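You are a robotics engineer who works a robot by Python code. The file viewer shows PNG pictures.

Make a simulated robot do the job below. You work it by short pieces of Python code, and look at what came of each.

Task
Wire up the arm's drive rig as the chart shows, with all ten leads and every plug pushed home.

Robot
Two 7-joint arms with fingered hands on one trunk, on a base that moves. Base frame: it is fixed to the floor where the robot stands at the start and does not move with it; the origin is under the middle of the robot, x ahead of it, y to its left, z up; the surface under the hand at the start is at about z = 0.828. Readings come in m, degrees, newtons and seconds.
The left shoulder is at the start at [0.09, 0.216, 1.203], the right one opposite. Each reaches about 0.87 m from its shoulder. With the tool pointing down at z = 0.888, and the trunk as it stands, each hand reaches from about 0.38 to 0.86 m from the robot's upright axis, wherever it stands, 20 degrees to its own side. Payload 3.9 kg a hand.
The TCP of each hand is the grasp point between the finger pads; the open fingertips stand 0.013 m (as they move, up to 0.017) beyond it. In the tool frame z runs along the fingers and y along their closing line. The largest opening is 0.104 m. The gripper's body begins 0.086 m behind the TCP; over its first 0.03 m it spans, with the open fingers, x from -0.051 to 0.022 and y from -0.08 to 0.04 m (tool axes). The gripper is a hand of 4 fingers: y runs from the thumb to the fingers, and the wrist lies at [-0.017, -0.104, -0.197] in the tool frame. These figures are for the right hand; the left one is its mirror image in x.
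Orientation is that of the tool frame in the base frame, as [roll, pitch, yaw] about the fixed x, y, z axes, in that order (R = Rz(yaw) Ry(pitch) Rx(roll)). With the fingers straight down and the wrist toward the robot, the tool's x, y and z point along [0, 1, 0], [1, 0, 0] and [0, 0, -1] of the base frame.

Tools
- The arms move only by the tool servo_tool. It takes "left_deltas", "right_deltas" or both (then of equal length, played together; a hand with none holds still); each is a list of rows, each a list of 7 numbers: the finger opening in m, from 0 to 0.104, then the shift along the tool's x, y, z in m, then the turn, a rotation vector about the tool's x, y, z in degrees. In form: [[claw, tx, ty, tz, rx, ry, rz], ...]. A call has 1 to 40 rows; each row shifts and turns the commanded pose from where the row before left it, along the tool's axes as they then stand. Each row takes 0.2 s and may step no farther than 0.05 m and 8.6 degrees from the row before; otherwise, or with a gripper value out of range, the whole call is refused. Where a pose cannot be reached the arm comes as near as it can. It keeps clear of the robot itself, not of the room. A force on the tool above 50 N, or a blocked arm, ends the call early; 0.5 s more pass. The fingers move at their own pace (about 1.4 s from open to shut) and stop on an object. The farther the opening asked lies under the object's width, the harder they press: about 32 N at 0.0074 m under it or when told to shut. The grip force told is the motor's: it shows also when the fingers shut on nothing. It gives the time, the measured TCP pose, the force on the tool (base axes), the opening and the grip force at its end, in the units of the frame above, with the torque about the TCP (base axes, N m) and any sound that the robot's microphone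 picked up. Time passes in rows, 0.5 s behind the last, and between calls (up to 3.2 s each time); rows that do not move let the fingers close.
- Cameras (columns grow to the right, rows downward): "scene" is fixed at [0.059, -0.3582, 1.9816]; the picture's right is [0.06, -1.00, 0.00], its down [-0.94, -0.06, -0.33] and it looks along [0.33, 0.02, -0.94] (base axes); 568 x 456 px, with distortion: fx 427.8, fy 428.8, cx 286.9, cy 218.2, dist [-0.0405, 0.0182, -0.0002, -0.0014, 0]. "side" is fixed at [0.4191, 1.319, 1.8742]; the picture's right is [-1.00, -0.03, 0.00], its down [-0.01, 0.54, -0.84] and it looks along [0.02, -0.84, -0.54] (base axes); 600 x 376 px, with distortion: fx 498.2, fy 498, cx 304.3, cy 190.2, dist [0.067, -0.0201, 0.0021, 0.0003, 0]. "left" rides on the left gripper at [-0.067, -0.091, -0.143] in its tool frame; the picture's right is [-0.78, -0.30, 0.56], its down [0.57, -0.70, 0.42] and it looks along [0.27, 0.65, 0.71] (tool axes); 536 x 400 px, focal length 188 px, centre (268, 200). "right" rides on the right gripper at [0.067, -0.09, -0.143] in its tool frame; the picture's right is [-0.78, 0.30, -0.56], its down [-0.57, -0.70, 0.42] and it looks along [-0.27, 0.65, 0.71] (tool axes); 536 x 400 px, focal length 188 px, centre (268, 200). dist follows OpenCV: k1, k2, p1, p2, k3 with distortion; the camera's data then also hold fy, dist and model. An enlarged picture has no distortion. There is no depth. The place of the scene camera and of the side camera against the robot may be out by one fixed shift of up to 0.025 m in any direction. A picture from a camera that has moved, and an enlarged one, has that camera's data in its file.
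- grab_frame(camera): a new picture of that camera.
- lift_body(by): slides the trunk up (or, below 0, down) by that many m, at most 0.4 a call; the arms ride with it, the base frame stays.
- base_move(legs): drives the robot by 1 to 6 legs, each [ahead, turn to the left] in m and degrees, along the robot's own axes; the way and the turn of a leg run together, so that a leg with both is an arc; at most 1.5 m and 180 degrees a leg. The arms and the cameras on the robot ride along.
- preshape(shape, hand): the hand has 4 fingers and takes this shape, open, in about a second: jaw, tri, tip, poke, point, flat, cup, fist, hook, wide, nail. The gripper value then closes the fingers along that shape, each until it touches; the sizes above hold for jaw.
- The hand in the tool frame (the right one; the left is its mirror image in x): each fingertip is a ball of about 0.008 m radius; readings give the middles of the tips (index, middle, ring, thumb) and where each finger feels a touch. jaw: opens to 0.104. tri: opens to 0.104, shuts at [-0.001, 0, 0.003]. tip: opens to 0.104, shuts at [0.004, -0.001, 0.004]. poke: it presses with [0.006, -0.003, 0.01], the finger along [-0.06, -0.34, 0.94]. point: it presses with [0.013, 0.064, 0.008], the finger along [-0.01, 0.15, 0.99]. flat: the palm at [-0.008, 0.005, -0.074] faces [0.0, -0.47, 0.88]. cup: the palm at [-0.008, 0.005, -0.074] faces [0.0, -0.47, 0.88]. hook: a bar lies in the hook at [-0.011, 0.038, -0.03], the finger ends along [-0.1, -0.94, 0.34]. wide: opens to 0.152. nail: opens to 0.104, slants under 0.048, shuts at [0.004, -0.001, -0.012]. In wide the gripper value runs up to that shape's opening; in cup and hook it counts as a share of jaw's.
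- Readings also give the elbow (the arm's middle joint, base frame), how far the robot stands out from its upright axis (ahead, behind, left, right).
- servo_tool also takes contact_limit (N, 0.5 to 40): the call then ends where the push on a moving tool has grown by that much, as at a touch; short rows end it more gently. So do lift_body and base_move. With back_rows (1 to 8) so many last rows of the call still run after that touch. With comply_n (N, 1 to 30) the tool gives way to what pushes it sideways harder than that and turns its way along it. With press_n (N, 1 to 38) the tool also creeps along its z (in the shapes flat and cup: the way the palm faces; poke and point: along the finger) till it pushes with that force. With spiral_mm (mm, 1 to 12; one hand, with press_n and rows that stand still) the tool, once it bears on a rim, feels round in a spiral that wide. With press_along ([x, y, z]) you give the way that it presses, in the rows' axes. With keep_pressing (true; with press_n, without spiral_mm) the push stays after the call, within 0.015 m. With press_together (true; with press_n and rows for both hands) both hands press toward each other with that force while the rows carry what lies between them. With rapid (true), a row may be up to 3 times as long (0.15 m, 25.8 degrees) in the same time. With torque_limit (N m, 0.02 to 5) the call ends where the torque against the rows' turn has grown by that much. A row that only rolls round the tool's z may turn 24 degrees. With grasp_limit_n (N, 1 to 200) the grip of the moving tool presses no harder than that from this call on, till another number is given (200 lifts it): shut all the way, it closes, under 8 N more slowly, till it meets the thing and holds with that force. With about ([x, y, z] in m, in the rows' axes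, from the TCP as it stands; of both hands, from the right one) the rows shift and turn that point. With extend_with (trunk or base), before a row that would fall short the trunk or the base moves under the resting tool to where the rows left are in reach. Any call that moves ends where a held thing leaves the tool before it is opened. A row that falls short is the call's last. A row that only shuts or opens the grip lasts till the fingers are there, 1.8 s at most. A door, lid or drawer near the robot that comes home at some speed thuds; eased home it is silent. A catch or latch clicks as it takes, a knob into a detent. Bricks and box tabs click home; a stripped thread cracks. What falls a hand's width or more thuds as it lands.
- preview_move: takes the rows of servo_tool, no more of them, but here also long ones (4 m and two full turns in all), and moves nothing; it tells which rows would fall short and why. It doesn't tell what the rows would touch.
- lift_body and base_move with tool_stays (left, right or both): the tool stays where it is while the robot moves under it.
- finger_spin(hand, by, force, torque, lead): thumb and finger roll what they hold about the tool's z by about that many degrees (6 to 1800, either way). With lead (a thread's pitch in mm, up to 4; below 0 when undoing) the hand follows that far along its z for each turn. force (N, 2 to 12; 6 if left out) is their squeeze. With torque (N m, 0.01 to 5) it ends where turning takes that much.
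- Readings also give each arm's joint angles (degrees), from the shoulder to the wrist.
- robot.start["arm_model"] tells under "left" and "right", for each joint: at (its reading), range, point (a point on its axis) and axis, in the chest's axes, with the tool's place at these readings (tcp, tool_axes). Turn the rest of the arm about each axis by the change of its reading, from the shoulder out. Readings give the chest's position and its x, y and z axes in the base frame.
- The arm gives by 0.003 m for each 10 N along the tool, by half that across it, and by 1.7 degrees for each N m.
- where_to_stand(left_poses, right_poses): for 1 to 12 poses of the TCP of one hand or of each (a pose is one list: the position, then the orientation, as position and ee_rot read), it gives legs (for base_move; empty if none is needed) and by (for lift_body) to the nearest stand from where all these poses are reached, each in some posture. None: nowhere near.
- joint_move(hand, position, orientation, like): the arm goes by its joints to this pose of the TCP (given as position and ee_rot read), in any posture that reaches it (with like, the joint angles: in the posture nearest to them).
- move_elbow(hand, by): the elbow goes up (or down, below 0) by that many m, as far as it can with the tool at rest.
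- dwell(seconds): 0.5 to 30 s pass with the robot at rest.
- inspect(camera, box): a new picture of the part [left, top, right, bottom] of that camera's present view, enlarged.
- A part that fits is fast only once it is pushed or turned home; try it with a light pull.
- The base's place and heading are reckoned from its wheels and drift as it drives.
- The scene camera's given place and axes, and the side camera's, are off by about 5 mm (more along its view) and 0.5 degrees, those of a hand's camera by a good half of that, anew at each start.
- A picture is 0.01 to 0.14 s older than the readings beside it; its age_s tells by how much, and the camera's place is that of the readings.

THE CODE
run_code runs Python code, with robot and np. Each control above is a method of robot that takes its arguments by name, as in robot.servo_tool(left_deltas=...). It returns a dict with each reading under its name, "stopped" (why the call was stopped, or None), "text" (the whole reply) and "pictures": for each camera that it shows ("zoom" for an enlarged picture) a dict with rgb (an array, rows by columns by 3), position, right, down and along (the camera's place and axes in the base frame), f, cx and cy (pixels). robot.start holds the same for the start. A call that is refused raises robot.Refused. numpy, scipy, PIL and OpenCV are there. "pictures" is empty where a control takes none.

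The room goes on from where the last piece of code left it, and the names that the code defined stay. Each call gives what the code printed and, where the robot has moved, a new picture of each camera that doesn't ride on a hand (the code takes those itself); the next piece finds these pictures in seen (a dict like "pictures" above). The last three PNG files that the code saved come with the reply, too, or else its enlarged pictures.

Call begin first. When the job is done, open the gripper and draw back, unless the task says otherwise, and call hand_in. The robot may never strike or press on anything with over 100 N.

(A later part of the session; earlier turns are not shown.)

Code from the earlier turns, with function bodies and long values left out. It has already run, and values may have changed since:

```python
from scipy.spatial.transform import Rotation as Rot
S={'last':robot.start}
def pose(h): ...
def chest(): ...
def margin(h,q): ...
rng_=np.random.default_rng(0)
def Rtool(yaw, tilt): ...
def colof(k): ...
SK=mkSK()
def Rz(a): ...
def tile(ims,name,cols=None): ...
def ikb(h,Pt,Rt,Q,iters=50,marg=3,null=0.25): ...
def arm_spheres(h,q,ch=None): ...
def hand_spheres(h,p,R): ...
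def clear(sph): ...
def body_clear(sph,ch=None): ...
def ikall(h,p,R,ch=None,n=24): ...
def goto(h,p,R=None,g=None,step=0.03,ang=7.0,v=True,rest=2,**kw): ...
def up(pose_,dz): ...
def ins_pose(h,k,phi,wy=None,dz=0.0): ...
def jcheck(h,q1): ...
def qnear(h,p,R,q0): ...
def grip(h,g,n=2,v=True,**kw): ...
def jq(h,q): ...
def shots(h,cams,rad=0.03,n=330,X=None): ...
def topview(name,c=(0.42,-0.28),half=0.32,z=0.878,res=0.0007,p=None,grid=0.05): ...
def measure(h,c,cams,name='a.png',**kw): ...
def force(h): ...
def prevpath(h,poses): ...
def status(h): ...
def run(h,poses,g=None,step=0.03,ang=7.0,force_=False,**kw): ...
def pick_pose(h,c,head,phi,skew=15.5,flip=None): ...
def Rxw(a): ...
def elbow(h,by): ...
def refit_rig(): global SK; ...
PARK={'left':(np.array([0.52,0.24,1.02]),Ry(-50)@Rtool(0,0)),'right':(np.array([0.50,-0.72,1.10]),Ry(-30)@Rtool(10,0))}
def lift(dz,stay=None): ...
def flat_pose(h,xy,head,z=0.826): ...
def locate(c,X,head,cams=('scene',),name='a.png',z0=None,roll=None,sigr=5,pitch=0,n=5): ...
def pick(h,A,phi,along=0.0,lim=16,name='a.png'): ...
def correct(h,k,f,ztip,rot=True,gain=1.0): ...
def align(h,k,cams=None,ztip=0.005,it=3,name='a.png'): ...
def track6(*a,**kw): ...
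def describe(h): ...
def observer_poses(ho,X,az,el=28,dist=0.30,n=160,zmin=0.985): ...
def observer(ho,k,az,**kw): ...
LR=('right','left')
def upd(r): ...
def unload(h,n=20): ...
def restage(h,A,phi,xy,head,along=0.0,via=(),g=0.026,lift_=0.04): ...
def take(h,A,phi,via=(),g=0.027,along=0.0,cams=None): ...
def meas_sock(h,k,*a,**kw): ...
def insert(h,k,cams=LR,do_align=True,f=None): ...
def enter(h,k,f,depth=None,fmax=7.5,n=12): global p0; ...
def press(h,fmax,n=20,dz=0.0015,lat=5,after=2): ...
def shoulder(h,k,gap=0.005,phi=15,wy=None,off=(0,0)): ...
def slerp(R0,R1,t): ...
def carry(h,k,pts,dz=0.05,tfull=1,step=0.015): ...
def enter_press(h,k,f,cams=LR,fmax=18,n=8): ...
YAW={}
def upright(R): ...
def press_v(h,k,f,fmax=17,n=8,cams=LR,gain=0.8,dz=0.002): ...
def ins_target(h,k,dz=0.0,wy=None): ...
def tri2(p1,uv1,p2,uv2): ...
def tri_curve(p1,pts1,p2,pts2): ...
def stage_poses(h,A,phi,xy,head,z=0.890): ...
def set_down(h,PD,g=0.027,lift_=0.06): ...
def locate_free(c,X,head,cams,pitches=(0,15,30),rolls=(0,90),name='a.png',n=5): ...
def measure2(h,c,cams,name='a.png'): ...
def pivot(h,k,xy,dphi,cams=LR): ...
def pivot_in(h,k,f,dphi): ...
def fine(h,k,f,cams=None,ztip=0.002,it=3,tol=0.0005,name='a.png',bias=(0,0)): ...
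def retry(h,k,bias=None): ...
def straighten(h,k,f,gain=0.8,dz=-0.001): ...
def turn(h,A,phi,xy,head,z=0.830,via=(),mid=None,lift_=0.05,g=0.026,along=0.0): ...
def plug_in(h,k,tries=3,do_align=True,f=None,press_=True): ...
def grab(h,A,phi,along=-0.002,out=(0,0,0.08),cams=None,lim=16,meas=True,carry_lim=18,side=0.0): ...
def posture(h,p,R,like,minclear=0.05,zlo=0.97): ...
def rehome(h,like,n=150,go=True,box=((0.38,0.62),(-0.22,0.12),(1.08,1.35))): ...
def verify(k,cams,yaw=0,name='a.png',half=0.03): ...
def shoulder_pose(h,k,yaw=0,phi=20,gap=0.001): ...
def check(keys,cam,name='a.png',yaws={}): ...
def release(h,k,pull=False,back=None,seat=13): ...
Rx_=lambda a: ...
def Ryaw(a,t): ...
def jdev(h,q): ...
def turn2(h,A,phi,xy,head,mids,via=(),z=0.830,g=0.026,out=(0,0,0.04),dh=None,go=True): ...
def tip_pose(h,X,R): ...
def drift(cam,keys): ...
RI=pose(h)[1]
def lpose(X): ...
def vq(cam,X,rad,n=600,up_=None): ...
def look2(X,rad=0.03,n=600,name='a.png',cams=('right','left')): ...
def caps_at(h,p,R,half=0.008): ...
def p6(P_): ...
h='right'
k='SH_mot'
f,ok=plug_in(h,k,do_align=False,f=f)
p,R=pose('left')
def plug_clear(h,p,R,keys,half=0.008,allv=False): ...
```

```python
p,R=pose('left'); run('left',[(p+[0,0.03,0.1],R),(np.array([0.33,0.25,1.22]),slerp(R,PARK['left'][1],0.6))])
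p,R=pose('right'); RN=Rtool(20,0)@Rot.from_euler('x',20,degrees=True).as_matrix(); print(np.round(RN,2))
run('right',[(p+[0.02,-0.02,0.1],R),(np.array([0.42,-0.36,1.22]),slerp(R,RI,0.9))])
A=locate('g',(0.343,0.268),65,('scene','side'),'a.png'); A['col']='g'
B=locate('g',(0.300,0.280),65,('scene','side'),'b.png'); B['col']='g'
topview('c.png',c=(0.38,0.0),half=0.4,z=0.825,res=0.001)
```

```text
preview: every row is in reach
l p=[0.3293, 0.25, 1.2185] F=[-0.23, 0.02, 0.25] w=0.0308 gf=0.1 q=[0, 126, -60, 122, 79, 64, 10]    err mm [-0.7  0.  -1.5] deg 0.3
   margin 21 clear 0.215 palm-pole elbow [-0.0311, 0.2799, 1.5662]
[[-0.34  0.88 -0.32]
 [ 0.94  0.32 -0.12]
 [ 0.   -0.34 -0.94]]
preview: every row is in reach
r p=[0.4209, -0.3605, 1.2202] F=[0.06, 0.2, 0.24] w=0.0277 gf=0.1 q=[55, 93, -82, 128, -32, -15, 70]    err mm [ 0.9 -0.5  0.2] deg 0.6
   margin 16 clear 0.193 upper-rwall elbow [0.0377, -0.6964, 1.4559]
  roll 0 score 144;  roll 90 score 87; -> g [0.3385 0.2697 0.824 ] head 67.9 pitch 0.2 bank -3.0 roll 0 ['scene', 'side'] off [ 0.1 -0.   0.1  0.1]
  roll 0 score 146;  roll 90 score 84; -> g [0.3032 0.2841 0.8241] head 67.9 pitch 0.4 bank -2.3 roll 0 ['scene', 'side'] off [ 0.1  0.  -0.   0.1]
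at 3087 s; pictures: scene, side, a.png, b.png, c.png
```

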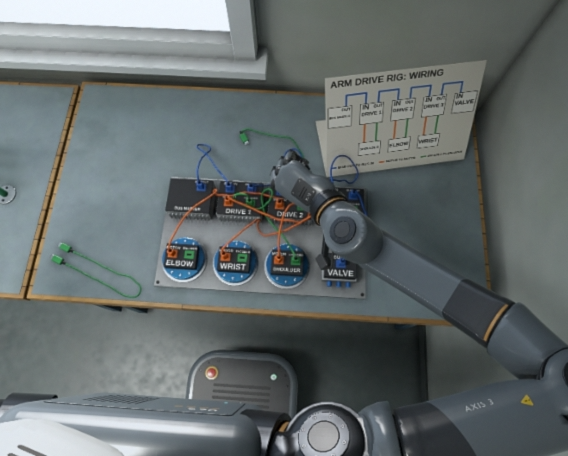

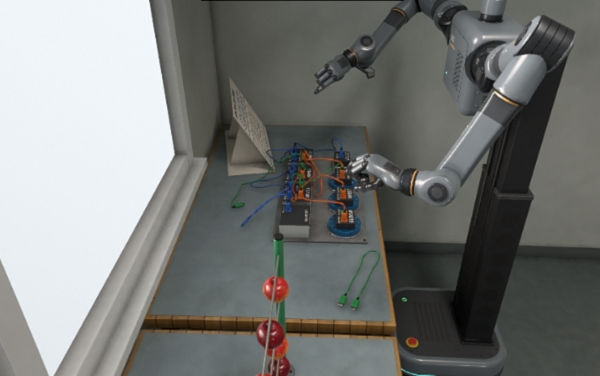

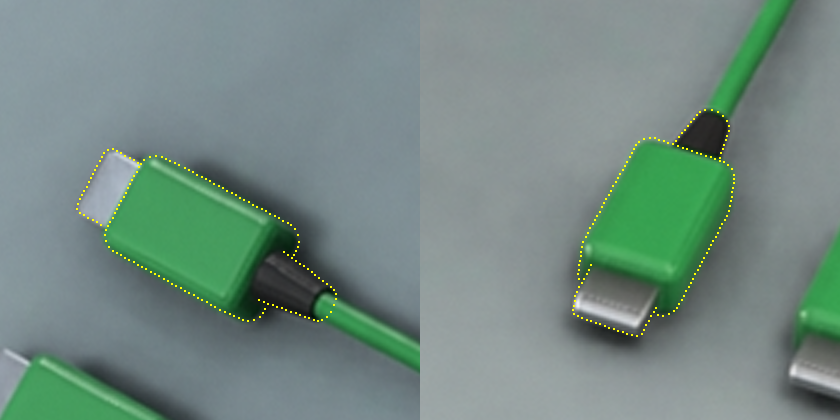

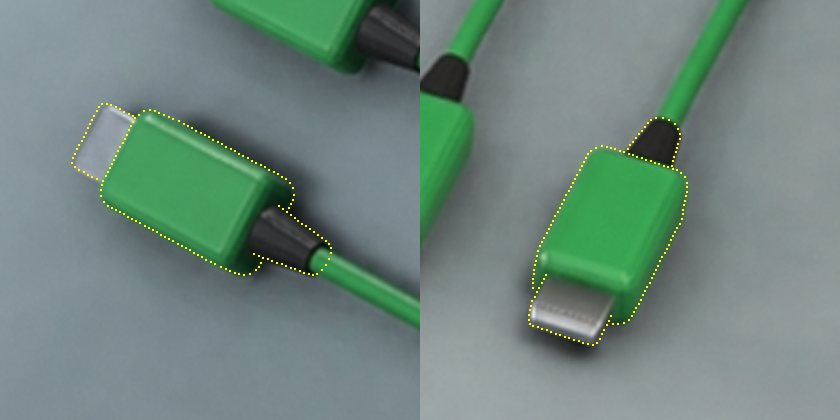

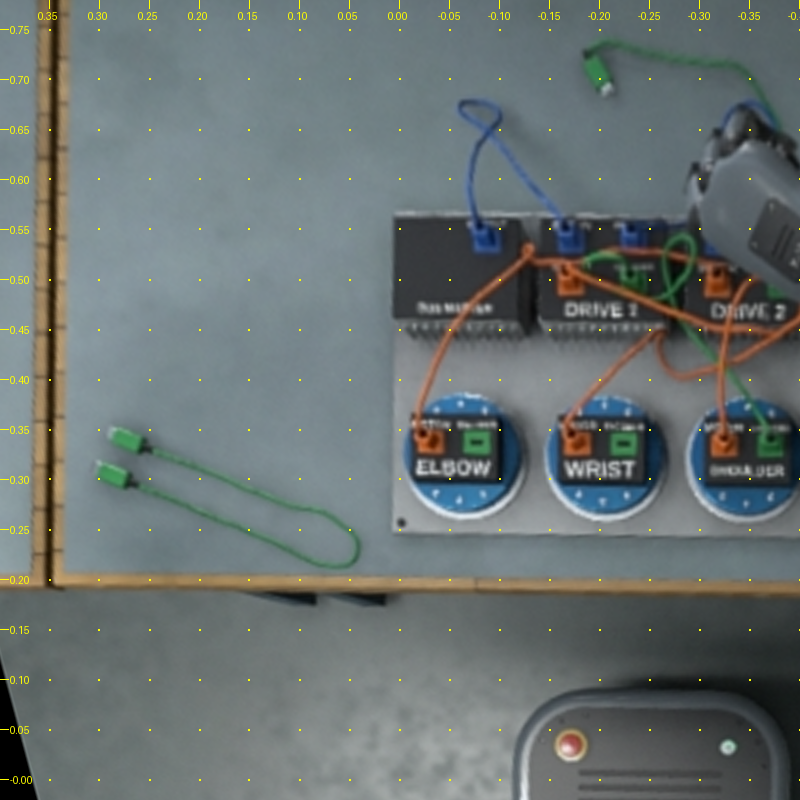

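```python
c0,C0=chest(); h='right'; phi=48
pk=pick_pose('right',[*B['c'][:2],0.83],B['head'],phi)
print([(np.round(s[0],3),s[2]) for s in hand_spheres('right',*pk)])
def try_stand(h,P_,like,turns,dzs,dxs=(0,)):
  c0,C0=chest()
  for dx in dxs:
    for turn_ in turns:
        for dz in dzs:
            ch=(c0+[dx,0,dz],Rz(np.radians(turn_))@C0)
            Q,e,P=ikb(h,(ch[1].T@(P_[0]-ch[0]))[None],(ch[1].T@P_[1])[None],np.array([like],float),iters=60,null=0.1); q=Q[0]; sp=arm_spheres(h,q,ch)
            if e[0]<0.002: print(dx,turn_,dz,np.round(q),'m %.0f'%margin(h,q),'clear %.3f %s body %.3f'%(*clear(sp),body_clear(sp,ch)),'elbow',np.round(sp[2][0],2),'wr',np.round(sp[6][0],2))
try_stand('right',pk,[40,15,-70,75,0,-50,125],(30,40,50),(-0.06,-0.12,-0.18),(0,0.06))
```

```text
[(array([0.2  , 0.217, 0.937]), 'wrist'), (array([0.223, 0.279, 0.995]), 'cam'), (array([0.248, 0.216, 0.907]), 'palm'), (array([0.286, 0.206, 0.886]), 'palm')]
0 40 -0.12 [ 39. -16. -55.  35. -24. -70. 165.] m 7 clear 0.038 palm-table body 0.036 elbow [ 0.13 -0.12  1.09] wr [0.15 0.21 0.98]
0 40 -0.18 [ 36. -13. -50.  51. -27. -79. 156.] m 10 clear 0.038 palm-table body 0.031 elbow [ 0.13 -0.14  1.02] wr [0.15 0.21 0.98]
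0 50 -0.12 [ 27.  -9. -39.  51. -37. -74. 159.] m 13 clear 0.038 palm-table body 0.011 elbow [ 0.13 -0.13  1.05] wr [0.15 0.21 0.98]
0 50 -0.18 [ 25.  -8. -38.  64. -36. -81. 151.] m 15 clear 0.038 palm-table body 0.009 elbow [ 0.13 -0.14  0.99] wr [0.15 0.21 0.98]
0.06 40 -0.12 [ 35. -19. -59.  38. -26. -75. 168.] m 4 clear 0.038 palm-table body 0.015 elbow [ 0.16 -0.12  1.08] wr [0.15 0.21 0.98]
0.06 40 -0.18 [ 32. -17. -55.  53. -29. -84. 159.] m 6 clear 0.038 palm-table body 0.012 elbow [ 0.17 -0.14  1.01] wr [0.15 0.21 0.98]
0.06 50 -0.12 [ 24. -13. -44.  52. -39. -78. 162.] m 10 clear 0.038 palm-table body -0.003 elbow [ 0.16 -0.13  1.05] wr [0.15 0.21 0.98]
0.06 50 -0.18 [ 23. -12. -43.  64. -39. -86. 154.] m 11 clear 0.038 palm-table body -0.005 elbow [ 0.16 -0.14  0.99] wr [0.15 0.21 0.98]
at 3087 s; pictures: none, as the robot has not moved
```

```python
def best_stand(h,P_,stands):
    for (x,y,t,z) in stands:
        ch=(np.array([x,y,z]),Rz(np.radians(t))); o=[a for a in ikall(h,*P_,ch,24) if abs(a[0][4])<100 and a[3]>0.01]
        if o: a=o[0]; print((x,y,t,z),np.round(a[0]).astype(int),'m %.0f clear %.3f %s body %.3f'%(a[1],a[2][0],a[2][1],a[3]))
        else: print((x,y,t,z),None)
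st=[(-0.12,-0.193,35,1.27),(-0.12,-0.193,45,1.27),(-0.12,-0.193,60,1.27),(-0.12,0.0,20,1.30),(-0.12,0.05,10,1.30),(-0.12,0.05,20,1.33),(-0.12,0.1,10,1.33),(-0.12,0.15,0,1.33),(-0.12,0.2,0,1.36)]
print('B'); best_stand('right',pk,st)
print('second'); best_stand('right',pick_pose('right',[0.33,0.17,0.83],88,48),st)
print('WR'); best_stand('right',ins_pose('right','WR_enc',50),[(-0.12,y,t,1.40) for y,t in ((0,0),(0.05,0),(0.1,0),(0.15,0),(0.05,-15))])
print('D3'); best_stand('right',ins_pose('right','D3_enc',50),[(x,y,t,1.36) for x,y,t in ((0,0,0),(0,0.05,-20),(-0.05,0.05,-30),(0,-0.1,-10))])
```

```text
B
(-0.12, -0.193, 35, 1.27) [ 43 -17 -61  37 -18 -73 164] m 6 clear 0.038 palm-table body 0.041
(-0.12, -0.193, 45, 1.27) [  79    7 -119   69   48  -73 -158] m 14 clear 0.038 palm-table body 0.157
(-0.12, -0.193, 60, 1.27) [  79   27 -122   87   47  -76 -146] m 25 clear 0.038 palm-table body 0.192
(-0.12, 0.0, 20, 1.3) [  80    3 -127   88   32  -73 -150] m 20 clear 0.038 palm-table body 0.150
(-0.12, 0.05, 10, 1.3) [  82    0 -129   90   27  -71 -151] m 18 clear 0.038 palm-table body 0.126
(-0.12, 0.05, 20, 1.33) [ -2  -2 -53  77 -49 -60 142] m 21 clear 0.038 palm-table body 0.014
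(-0.12, 0.1, 10, 1.33) [ -5  -1 -56  80 -49 -55 136] m 22 clear 0.038 palm-table body 0.017
(-0.12, 0.15, 0, 1.33) [ -5   2 -59  82 -45 -51 130] m 25 clear 0.038 palm-table body 0.024
(-0.12, 0.2, 0, 1.36) [ -5  10 -59  83 -44 -46 134] m 33 clear 0.038 palm-table body 0.044
second
(-0.12, -0.193, 35, 1.27) [ 10   2 -45  82 -31 -60 125] m 25 clear 0.038 palm-table body 0.021
(-0.12, -0.193, 45, 1.27) [  2   6 -37  90 -33 -61 125] m 29 clear 0.038 palm-table body 0.037
(-0.12, -0.193, 60, 1.27) [ -7  18 -31 102 -30 -65 133] m 39 clear 0.038 palm-table body 0.080
(-0.12, 0.0, 20, 1.3) [ -3  19 -50  99 -26 -49 117] m 42 clear 0.038 palm-table body 0.055
(-0.12, 0.05, 10, 1.3) [  0  21 -54 100 -20 -46 111] m 44 clear 0.038 palm-table body 0.058
(-0.12, 0.05, 20, 1.33) [ -8  24 -47  99 -27 -41 118] m 45 clear 0.038 palm-table body 0.069
(-0.12, 0.1, 10, 1.33) [ -7  23 -48  99 -19 -38 106] m 45 clear 0.038 palm-table body 0.069
(-0.12, 0.15, 0, 1.33) [ -1  26 -53  99 -10 -36  99] m 45 clear 0.038 palm-table body 0.080
(-0.12, 0.2, 0, 1.36) [  2  35 -57  95 -13 -27 110] m 49 clear 0.038 palm-table body 0.113
WR
(-0.12, 0, 0, 1.4) [-19  47 -34  97  -9  16 -18] m 47 clear 0.061 palm-motors body 0.191
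(-0.12, 0.05, 0, 1.4) [-17  56 -37  96   6  20 -27] m 48 clear 0.061 palm-motors body 0.225
(-0.12, 0.1, 0, 1.4) [-19  56 -31  88  -5  29 -15] m 47 clear 0.061 palm-motors body 0.237
(-0.12, 0.15, 0, 1.4) [ 15  80 -82  93  55  42 -50] m 51 clear 0.061 palm-motors body 0.285
(-0.12, 0.05, -15, 1.4) [ -2  41 -37  81 -41  29  10] m 63 clear 0.061 palm-motors body 0.177
D3
(0, 0, 0, 1.36) [  6  74 -62  62  23  57 -16] m 58 clear 0.045 cam-motors body 0.279
(0, 0.05, -20, 1.36) [  40   33   15   21   88  -81 -160] m 12 clear 0.045 cam-motors body 0.190
(-0.05, 0.05, -30, 1.36) None
(0, -0.1, -10, 1.36) [  3  59 -41  74 -14  40   1] m 69 clear 0.045 cam-motors body 0.246
at 3087 s; pictures: none, as the robot has not moved
```

```python
print([j['range'] for j in robot.start['arm_model']['right']['joints']] if 'joints' in robot.start['arm_model']['right'] else robot.start['arm_model']['right'].keys())
res=[]
for nm,PL in (('A',A),('B',B)):
  P_=pick_pose('right',[*PL['c'][:2],0.83],PL['head'],47)
  for t in (35,45,55,65):
    for d in (-0.05,0,0.08):
      for z in (1.22,1.27):
        ch=(np.array([-0.123+d*np.cos(np.radians(t)),-0.193+d*np.sin(np.radians(t)),z]),Rz(np.radians(t)))
        Q0=np.array([[20,0,-45,60,-35,-70,150]])+rng_.normal(0,1,(10,7))*[20,5,20,5,10,5,10]
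        Q,e,P=ikb('right',np.tile(ch[1].T@(P_[0]-ch[0]),(10,1)),np.tile(ch[1].T@P_[1],(10,1,1)),Q0,iters=40,null=0.03)
        for q,e_ in zip(Q,e):
            if e_<0.002 and q[6]>0:
                sp=arm_spheres('right',q,ch); bc=body_clear(sp,ch); res.append((min(margin('right',q),bc*600+5),nm,t,d,z,np.round(q).astype(int),round(bc,3),round(clear(sp)[0],3)))
res.sort(key=lambda a:-a[0]); seen_=set()
for r_ in res:
    if r_[1:5] in seen_: continue
    seen_.add(r_[1:5]); print('%.0f'%r_[0],r_[1:])
    if len(seen_)>11: break
```

```text
dict_keys(['at', 'range', 'point', 'axis', 'slides', 'tcp', 'tool_axes'])
26 ('A', 65, 0, 1.22, array([ 11,   5, -24,  86, -37, -85, 145]), np.float64(0.036), np.float64(0.036))
26 ('A', 65, 0.08, 1.22, array([ -2,   9, -30, 102, -40, -88, 146]), np.float64(0.039), np.float64(0.031))
26 ('A', 65, -0.05, 1.22, array([ 21,   3, -21,  74, -35, -81, 145]), np.float64(0.036), np.float64(0.036))
24 ('A', 55, 0.08, 1.22, array([  8,   5, -40,  93, -38, -89, 148]), np.float64(0.034), np.float64(0.025))
24 ('A', 65, 0.08, 1.27, array([ -5,   3, -26,  93, -45, -79, 148]), np.float64(0.034), np.float64(0.036))
23 ('A', 55, -0.05, 1.22, array([ 30,   1, -32,  64, -30, -80, 149]), np.float64(0.045), np.float64(0.036))
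23 ('B', 65, -0.05, 1.22, array([ 22,   1, -24,  72, -36, -84, 149]), np.float64(0.03), np.float64(0.036))
22 ('A', 65, 0, 1.27, array([ 11,   3, -23,  78, -40, -78, 149]), np.float64(0.029), np.float64(0.036))
22 ('A', 55, 0, 1.22, array([ 22,   5, -37,  77, -29, -86, 150]), np.float64(0.038), np.float64(0.036))
22 ('B', 65, 0, 1.22, array([ 14,   6, -31,  84, -34, -89, 150]), np.float64(0.038), np.float64(0.036))
21 ('A', 65, -0.05, 1.27, array([ 20,   0, -19,  65, -40, -74, 150]), np.float64(0.027), np.float64(0.036))
21 ('A', 55, 0.08, 1.27, array([  5,   2, -38,  84, -42, -81, 151]), np.float64(0.026), np.float64(0.036))
at 3087 s; pictures: none, as the robot has not moved
```

```python
h='right';k='WR_enc';phi=47
r=upd(robot.base_move(legs=[[0,58]])); print(r['stopped'],chest()[0],pose('right')[0],pose('left')[0])
pk=pick_pose(h,[*A['c'][:2],0.83],A['head'],phi)
q,e=qnear(h,*up(pk,0.25),[20,5,-35,85,-30,-88,148]); print(np.round(q),e,margin(h,q),jcheck(h,q),S['last']['right_joint angles'])
p,R=pose(h); prevpath(h,[(np.array([0.33,0.23,1.15]),slerp(R,pk[1],0.5)),up(pk,0.25)])
```

```text
None [-0.1228 -0.1929  1.4176] [0.3145 0.1715 1.2196] [-0.2445  0.4289  1.2193]
[ 19.  -3. -27.  83. -39. -87. 138.] 2.535385353738052e-16 19.711543777544474 ((np.float64(0.12019347140137306), 'tcp-pole'), np.float64(0.009869029943993843), np.float64(1.0799678919688802)) [54.1, 93.6, -81.1, 127.8, -33.7, -15.0, 71.1]
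preview: every row is in reach
at 3091 s; pictures: scene, side
```

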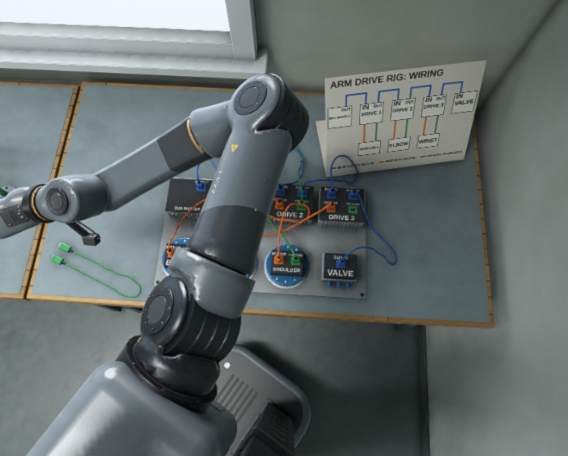

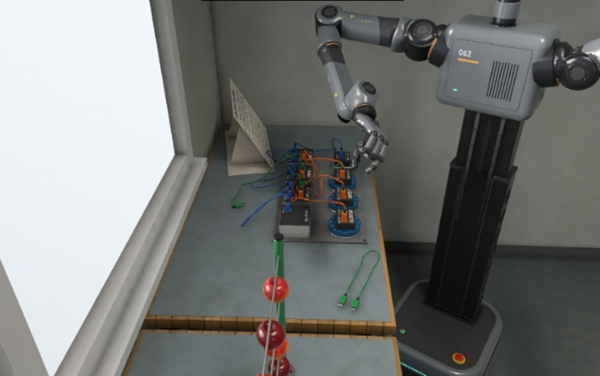

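```python
def qnear0(h,p,R,q0):
    c,C=chest(); Q,e,P=ikb(h,(C.T@(np.array(p)-c))[None],(C.T@R)[None],np.array([q0],float),iters=40,null=0.0); return Q[0],e[0]
q,e=qnear0(h,*up(pk,0.25),[24,8,-40,85,-26,-88,148]); jc=jcheck(h,q); print(np.round(q),e,margin(h,q),jc)
if e<0.002 and jc[0][0]>0.08 and jc[1]>0.02:
    jq(h,q); status(h); grip(h,0.027,n=1,v=False)
    lift(-0.17); status(h)
    print(prevpath(h,[up(pk,0.07),pk,up(pk,-0.005)]))
    tile(shots(h,['right','side','scene'],rad=0.12,n=460,X=np.array([0.3,0.25,0.88])),'b.png',cols=3)
```

```text
[ 24.   8. -37.  86. -25. -93. 147.] 4.83539646982149e-16 21.512774158439854 ((np.float64(0.1267315871013745), 'tcp-pole'), np.float64(0.053867761359303074), np.float64(1.07996789196888))
r p=[0.3351, 0.2654, 1.0802] F=[-0.3, 0.6, 0.2] w=0.0277 gf=0.1 q=[23, 7, -37, 85, -25, -93, 146]    elbow [0.1889, -0.1463, 1.1661]
   margin 22 clear 0.227 upper-motors elbow [0.1889, -0.1463, 1.1661]
chest z 1.2484 L [-0.2437, 0.4282, 1.0498] R [0.3367, 0.2654, 0.91] None
   margin 22 clear 0.068 upper-motors elbow [0.1888, -0.1474, 0.9952]
preview: every row is in reach
True
at 3097 s; pictures: scene, side, b.png
```

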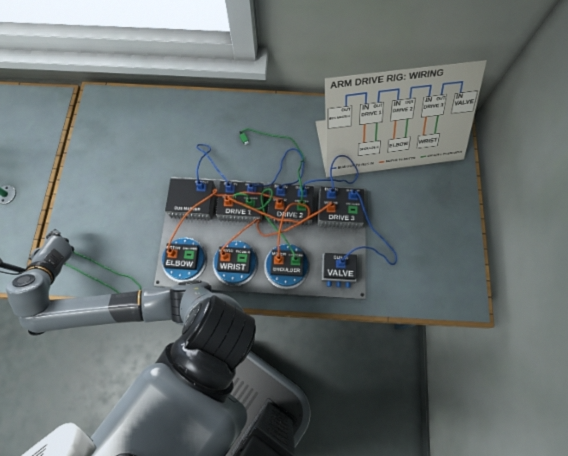

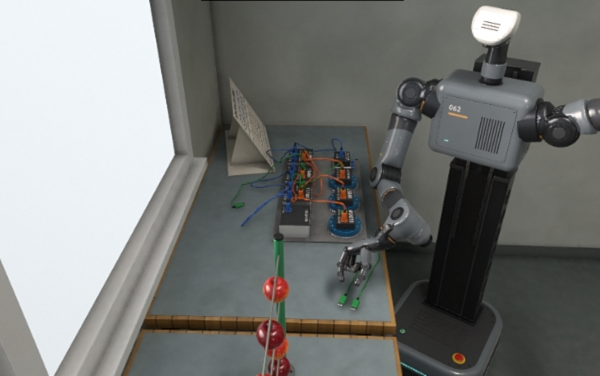

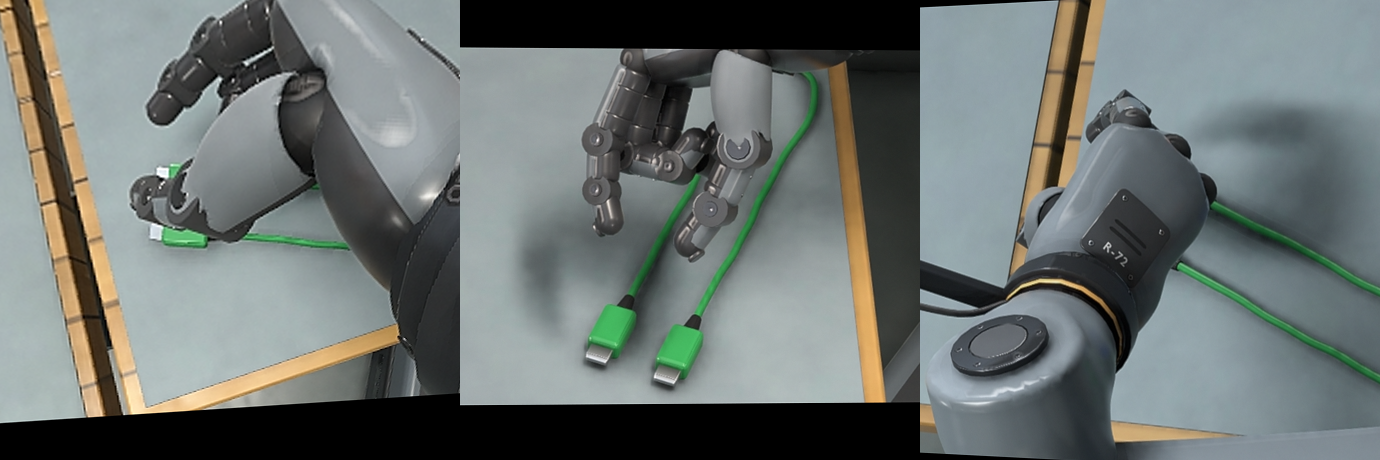

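```python
B2=locate('g',B['c'][:2],B['head'],('right',),None)
goto(h,*up(pk,0.025),step=0.01,contact_limit=3); status(h)
A2=locate('g',A['c'][:2],A['head'],('right',),'a.png')
tile(shots(h,['right','side'],rad=0.05,n=560,X=A['c']+[0,0,0.012]),'b.png',cols=2)
```

```text
roll 0 score 3;  roll 90 score 4; -> g [0.3032 0.2841 0.826 ] head 68.0 pitch -0.0 bank 0.0 roll 90 ['right'] off [0.  0.1]
r p=[0.3348, 0.2641, 0.8536] F=[0.14, 0.38, -0.39] w=0.0269 gf=0.1 q=[21, 6, -38, 78, -28, -86, 151]    err mm [-1.  -0.8 -1.4] deg 0.4
   margin 20 clear 0.060 palm-table elbow [0.182, -0.1561, 0.9847]
  roll 0 score 64;  roll 90 score 36; -> g [0.354  0.2589 0.8254] head 65.4 pitch -1.4 bank -1.7 roll 0 ['right'] off [-0.3 -0.7]
at 3100 s; pictures: scene, side, a.png, b.png
```

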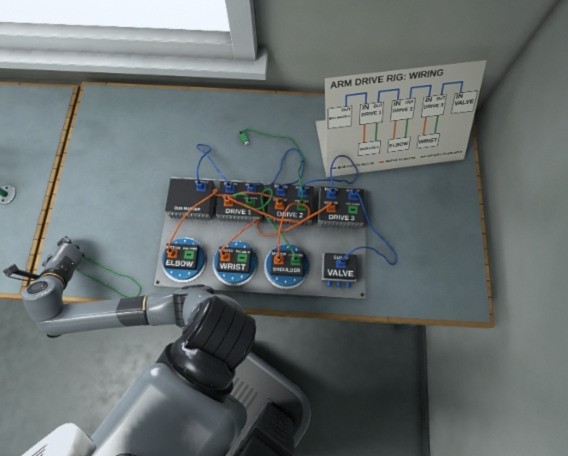

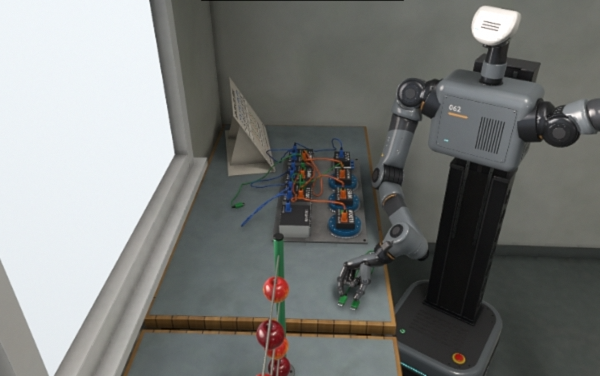

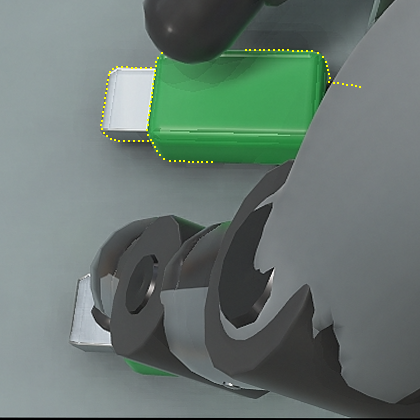

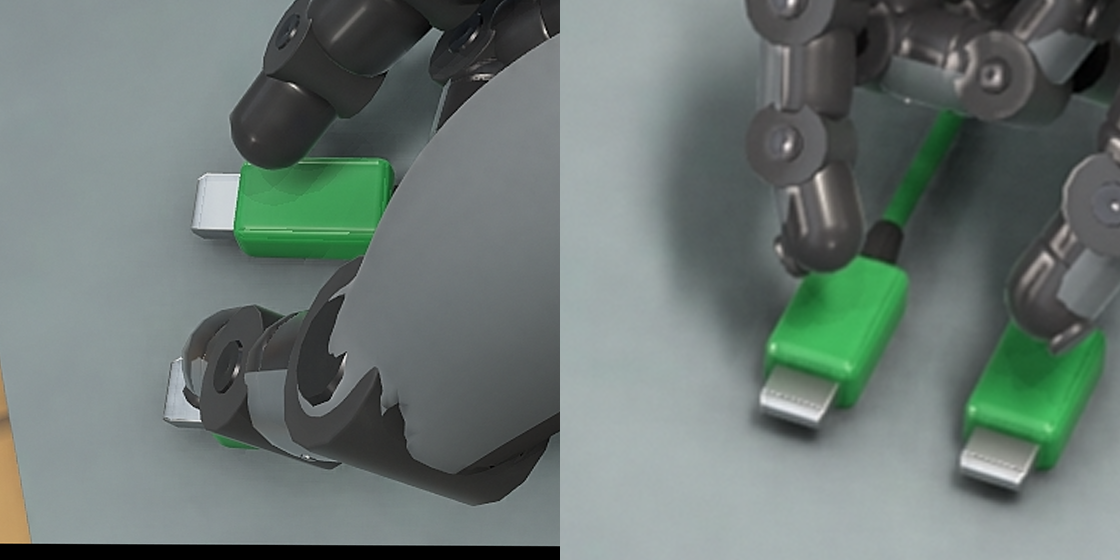

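```python
A2['col']='g'; A2['head']=66.0; A2['R']=Rz(np.radians(66.0)); A2['c'][2]=0.8245
pk=pick_pose(h,[*A2['c'][:2],0.83],A2['head'],phi)
goto(h,*up(pk,0.025),step=0.01,contact_limit=3)
ok=grab(h,A2,phi,along=-0.005,out=(0,0,0.07),cams=('right',),side=0.0015); print(ok)
```

```text
r p=[0.3513, 0.255, 0.8555] F=[0.52, 0.01, -0.13] w=0.0269 gf=0.0 q=[21, 8, -37, 79, -26, -86, 151]    err mm [0.1 0.8 0.5] deg 0.3
hand camera sees plug shifted by [ 1.8 -0.2  0. ] score 58
settled err mm [ 0.1  0.4 -0.4]
r p=[0.3525, 0.2495, 0.831] F=[1.0, 1.0, 1.5] w=0.0263 gf=0.1 q=[20, 8, -38, 76, -28, -83, 154] STOP stopped in row 13 (right hand): the force on the tool changed by as much as was asked; the  [' [[0.0039, 0.0218, 0.0134], -, -, -]'] err mm [0.7 0.6 7. ] deg 0.2
tips [0.8298 0.8326]
[0.0078, 0.0119, 0.0036] [-0.0008, -0.0146, 0.002]
r p=[0.3503, 0.2485, 0.9] F=[0.4, 0.7, 0.3] w=0.0094 gf=7.5 q=[20, 7, -34, 86, -28, -91, 146]   [' [[0.0058, 0.0066, 0.0054], -, -, [0.0005, -0.0093, 0.0027]]'] err mm [-0.4  0.7  1.2] deg 0.1
phi 45.9 slew -3.8 pinch [-3.4 -0.8  4.7] | axis [ 0.344  0.939 -0.021] width [-0.933  0.339 -0.119] tip [0.3623 0.2789 0.8947]
True
at 3115 s; pictures: scene, side, a.png
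```

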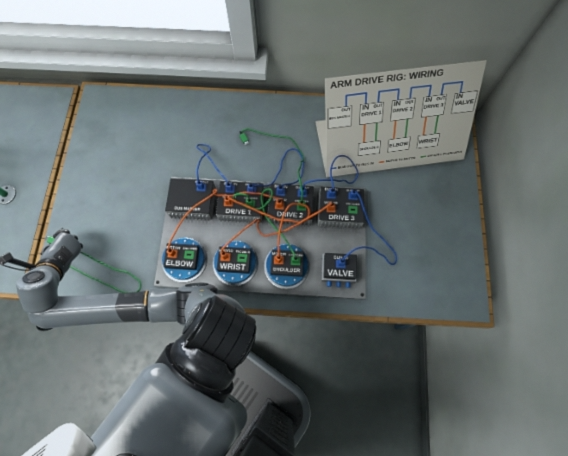

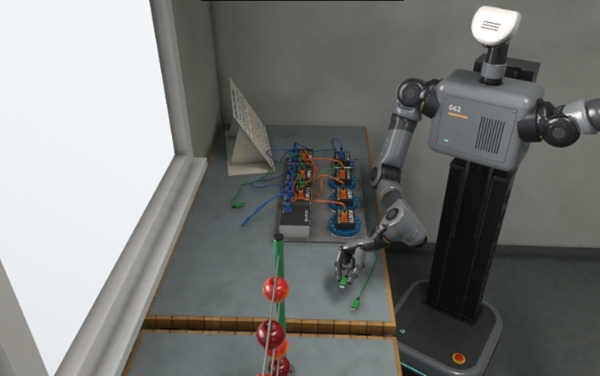

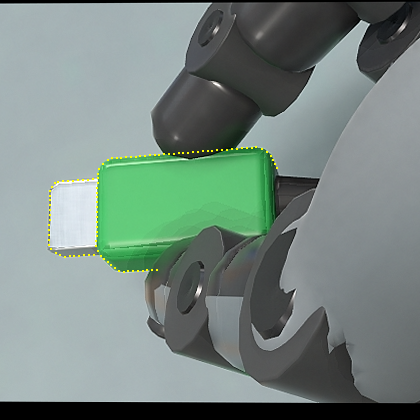

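```python
lift(0.17)
p,R0_=pose(h); I=ins_target(h,k,0.05); print(np.degrees(Rot.from_matrix(I[1]@R0_.T).as_rotvec()))
ok=run(h,[(np.array([0.38,0.15,1.09]),slerp(R0_,I[1],0.15)),(np.array([0.39,0.04,1.09]),slerp(R0_,I[1],0.35))],step=0.02,ang=6)
if ok:
    r=upd(robot.base_move(legs=[[0,-25]],tool_stays='right')); print(r['stopped'],pose(h)[0]); status(h)
    tile(shots(h,['right','side','scene'],rad=0.22,n=460,X=np.array([0.33,0.12,0.93])),'b.png',cols=3)
```

```text
chest z 1.417 L [-0.2441, 0.4307, 1.2197] R [0.3498, 0.2485, 1.0687] None
[-85.0274 -51.524   79.125 ]
preview: every row is in reach
r p=[0.3895, 0.0398, 1.0893] F=[-0.18, -0.11, 0.01] w=0.0084 gf=7.8 q=[-6, 44, -35, 125, -28, -88, 112]   [' [[0.0057, 0.007, 0.0047], -, -, [-0.0004, -0.0101, 0.0033]]'] err mm [-0.5 -0.2 -0.7] deg 0.2
   margin 19 clear 0.255 upper-motors elbow [0.2494, -0.3772, 1.1972]
None [0.3877 0.0463 1.0886]
   margin 31 clear 0.229 upper-motors elbow [0.2053, -0.3649, 1.1678]
at 3127 s; pictures: scene, side, b.png
```

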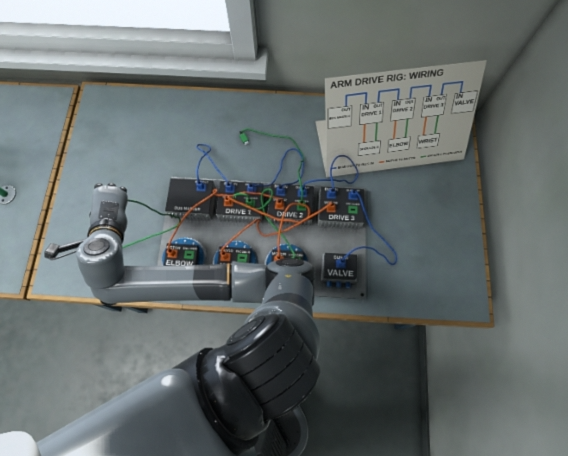

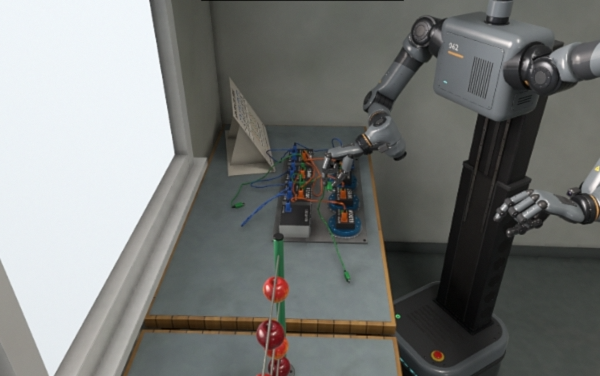

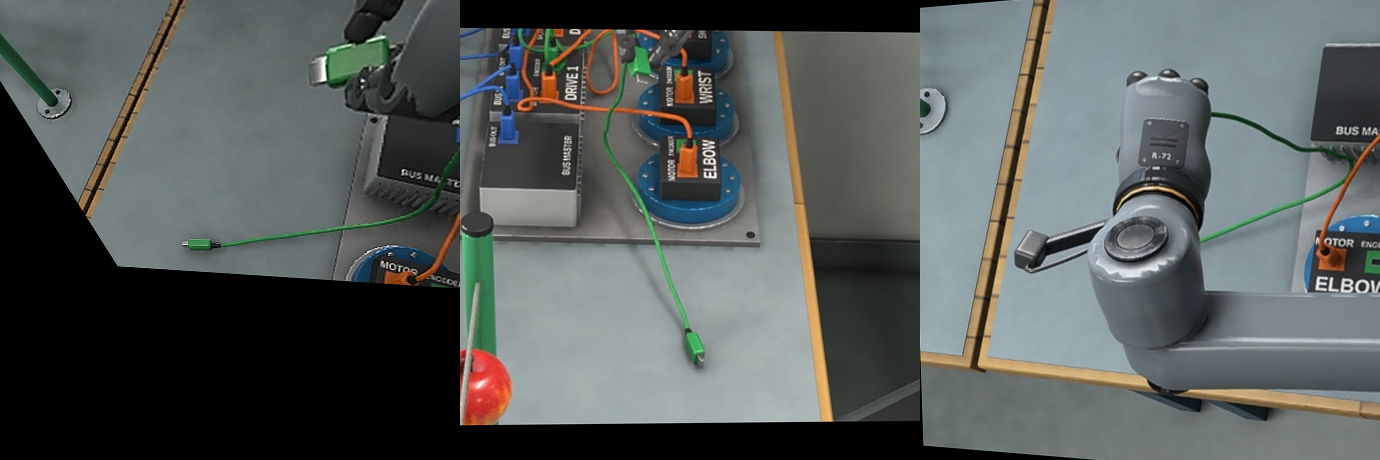

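```python
ok=run(h,[(np.array([0.375,-0.05,1.075]),slerp(R0_,I[1],0.55)),(np.array([0.35,-0.14,1.05]),slerp(R0_,I[1],0.78))],step=0.015,ang=6)
if ok:
    r=upd(robot.base_move(legs=[[0,-33]],tool_stays='right')); print(r['stopped'],pose(h)[0],chest()); status(h)
    f=measure(h,'g',('right',),'a.png',n=10,jr=8,sigr=12)
    tile(shots(h,['right','side','scene'],rad=0.22,n=460,X=np.array([0.35,-0.05,0.95])),'b.png',cols=3)
    drift('right',['WR_enc','EL_enc'])
```

```text
preview: every row is in reach
r p=[0.3514, -0.1391, 1.0497] F=[-0.19, 0.21, -0.33] w=0.007 gf=8.0 q=[4, 67, -66, 127, -45, -66, 84]   [' [[0.0062, 0.0065, 0.0043], -, -, [0.0, -0.0088, 0.0032]]'] err mm [ 1.4  0.9 -0.3] deg 0.2
   margin 17 clear 0.216 cam-motors elbow [0.2139, -0.5457, 1.2827]
None [ 0.3511 -0.1314  1.0506] (array([-0.1232, -0.1931,  1.4178]), array([[ 1.    ,  0.0057,  0.0001],
       [-0.0057,  1.    ,  0.0002],
       [-0.0001, -0.0002,  1.    ]]))
   margin 35 clear 0.216 cam-motors elbow [0.0923, -0.5504, 1.2033]
phi 57.6 slew -5.2 pinch [-4.5 -2.8  5.5] | axis [-0.333  0.382 -0.862] width [-0.234 -0.919 -0.317] tip [ 0.3455 -0.1209  1.0183]
right EL_enc [-2.   0.7 -1.2] 0.34
at 3137 s; pictures: scene, side, a.png, b.png
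```

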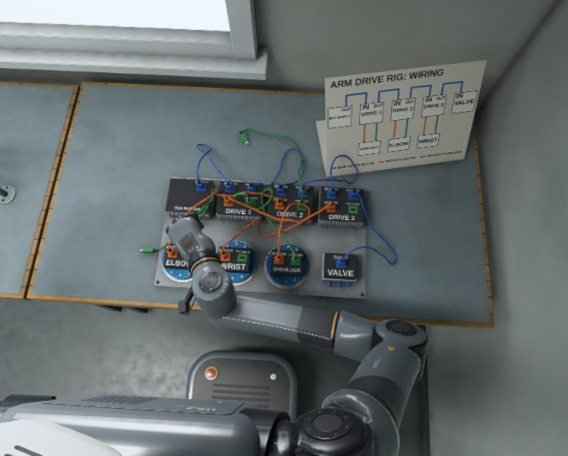

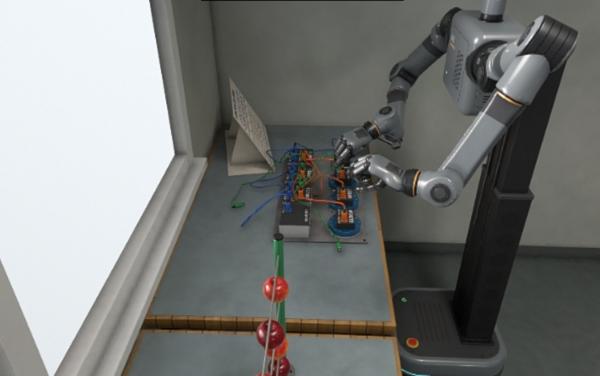

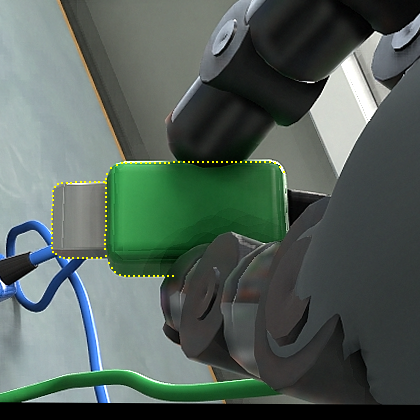

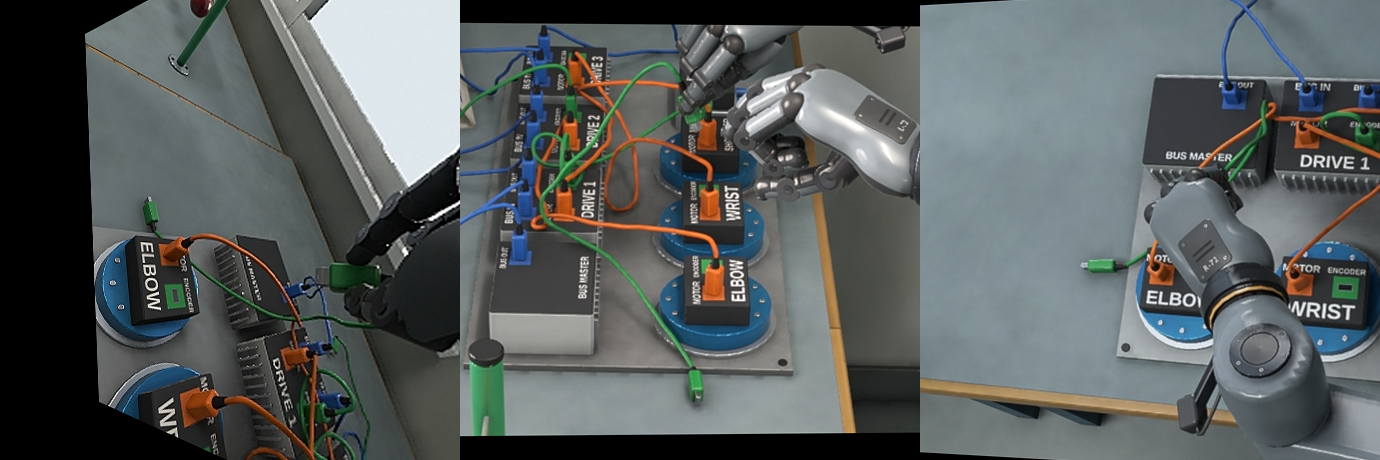

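```python
X=np.array([0.46,-0.10,0.92])
tile([vq(c_,X,0.1,460,np.array([0,0,1.]) if c_!='scene' else None)['rgb'] for c_ in ('right','side','scene')],'a.png',cols=3)
```

```text
at 3137 s; pictures: a.png
```

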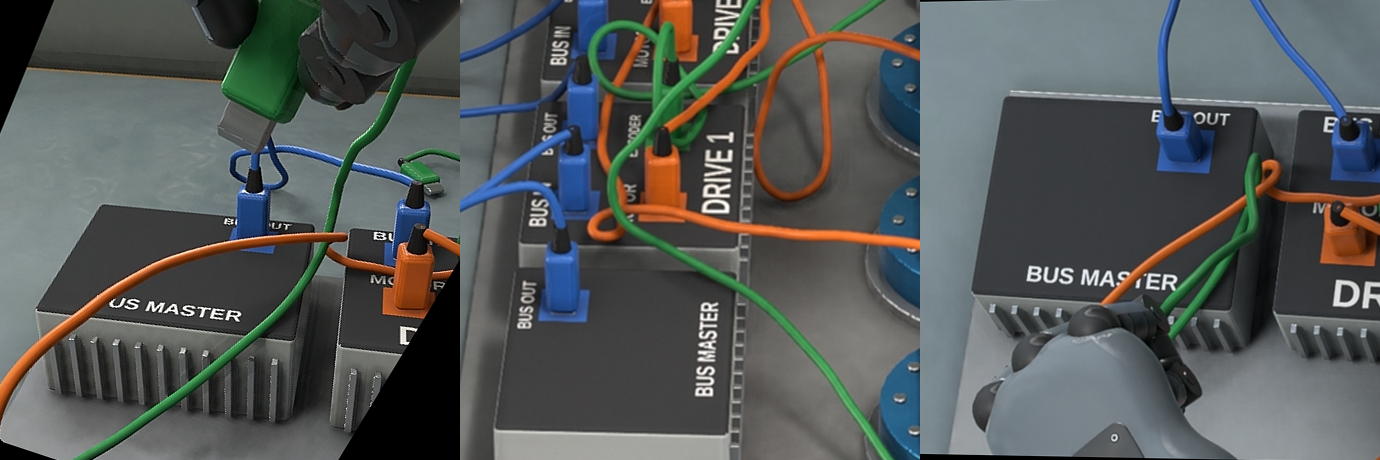

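```python
I=ins_target(h,k,0.04); p,R=pose(h)
ok=run(h,[(np.array([0.325,-0.215,1.02]),I[1]),(I[0]+[0,-0.004,0],I[1])],step=0.015,ang=6)
f=measure(h,'g',('right',),'a.png',n=10,jr=8,sigr=12)
print(plug_clear(h,*ins_target(h,k),['WR_mot','SH_mot'],half=0.01,allv=True),hand_spheres(h,*ins_target(h,k))[1][0])
tile(shots(h,['right','side','scene'],rad=0.2,n=460,X=np.array([0.36,-0.12,0.92])),'b.png',cols=3)
print(S['last']['left_joint angles'],pose('left')[0])
o=observer_poses('left',SK[k]+[0,0,0.012],75,el=33,zmin=0.99); print([(np.round(a[1],3),np.round(a[3])) for a in o[:3]])
```

```text
preview: every row is in reach
r p=[0.3156, -0.2325, 0.9427] F=[-0.1, -0.22, -0.52] w=0.0085 gf=8.6 q=[23, 44, -89, 93, -76, -50, 76]   [' [[0.006, 0.0062, 0.0048], -, -, [-0.0015, -0.0093, 0.0038]]'] err mm [ 0.1  0.6 -0. ] deg 0.3
   margin 51 clear 0.096 palm-motors elbow [0.0637, -0.5895, 1.2131]
phi 58.0 slew -5.8 pinch [-3.1 -0.7  5.2] | axis [-0.008 -0.003 -1.   ] width [-0.014 -1.     0.003] tip [ 0.3217 -0.2324  0.9103]
[(0.0011, 'i2', 'WR_mot'), (0.0033, 'i1', 'WR_mot'), (0.0049, 'i2', 'WR_mot boot')] [ 0.1376 -0.2663  0.894 ]
[-0.8, 125.9, -60.2, 122.1, 78.5, 64.1, 11.5] [0.3269 0.2534 1.2197]
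[(array([ 0.429, -0.161,  1.08 ]), array([ 44.,  46., -77.,  67.,  -3.,  65.,  11.])), (array([ 0.421, -0.162,  1.083]), array([ 43.,  48., -76.,  71.,  -5.,  63.,   4.])), (array([ 0.432, -0.158,  1.093]), array([ 41.,  51., -75.,  78.,  -1.,  56.,  -7.]))]
at 3140 s; pictures: scene, side, a.png, b.png
```

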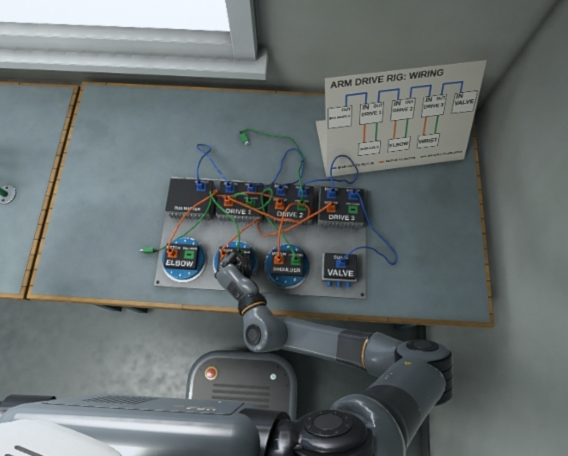

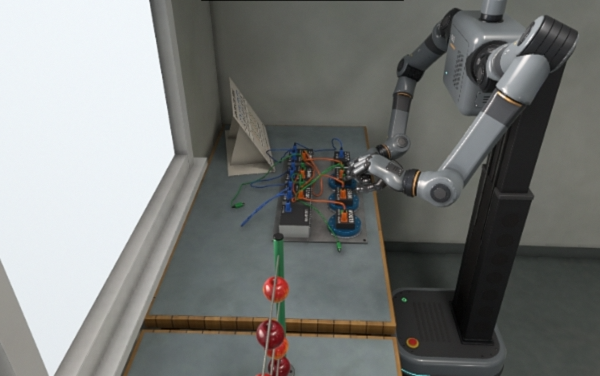

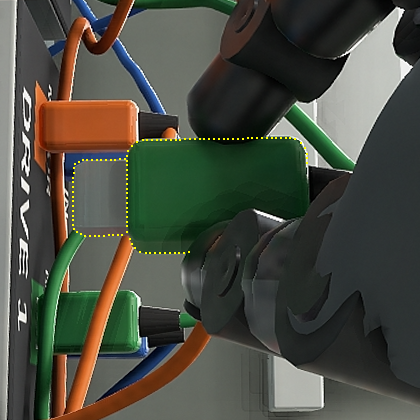

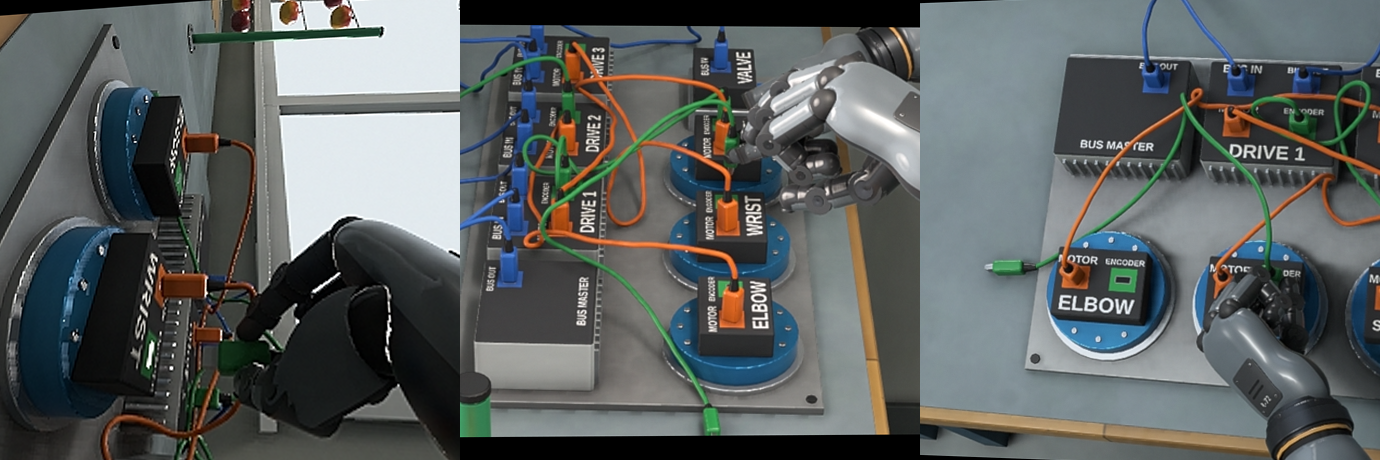

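```python
o=observer_poses('left',SK[k]+[0,0,0.012],62,el=36,zmin=1.0); print([(np.round(a[1],3),np.round(a[3])) for a in o[:4]])
_,po,Ro,qo=o[0]
if posture('left',po+[-0.03,0.15,0.08],Ro,qo):
    ok=run('left',[(po+[0,0.04,0.03],Ro),(po,Ro)],step=0.03)
    look2(SK[k]+[0,0,0.02],0.05)
```

```text
[(array([ 0.478, -0.192,  1.076]), array([ 52.,  40., -82.,  60.,  -4.,  59.,   8.])), (array([ 0.43 , -0.192,  1.108]), array([ 47.,  45., -76.,  68., -10.,  66., -15.])), (array([ 0.477, -0.192,  1.066]), array([ 53.,  39., -83.,  58.,  -6.,  59.,  11.])), (array([ 0.456, -0.196,  1.07 ]), array([ 52.,  40., -81.,  60., -11.,  63.,   7.]))]
[ 48.  65. -75.  75.  -6.  69.  12.] e 0.0000 m 46 (np.float64(0.15680458046558898), 'fore-pole') body 0.254 lo 1.156
l p=[0.4481, -0.041, 1.1557] F=[-0.4, -0.1, 0.3] w=0.0308 gf=0.1 q=[48, 65, -75, 75, -5, 69, 11]    elbow [0.1289, 0.254, 1.3532]
   margin 46 clear 0.242 fore-pole elbow [0.1289, 0.254, 1.3532]
preview: every row is in reach
l p=[0.4782, -0.1934, 1.0735] F=[0.5, -0.57, -0.25] w=0.0308 gf=0.0 q=[50, 38, -79, 58, -6, 59, 8]    err mm [ 0.1 -1.8 -2.5] deg 0.2
   margin 56 clear 0.163 cam-drives elbow [0.1851, 0.1528, 1.2859]
at 3146 s; pictures: scene, side, a.png
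```

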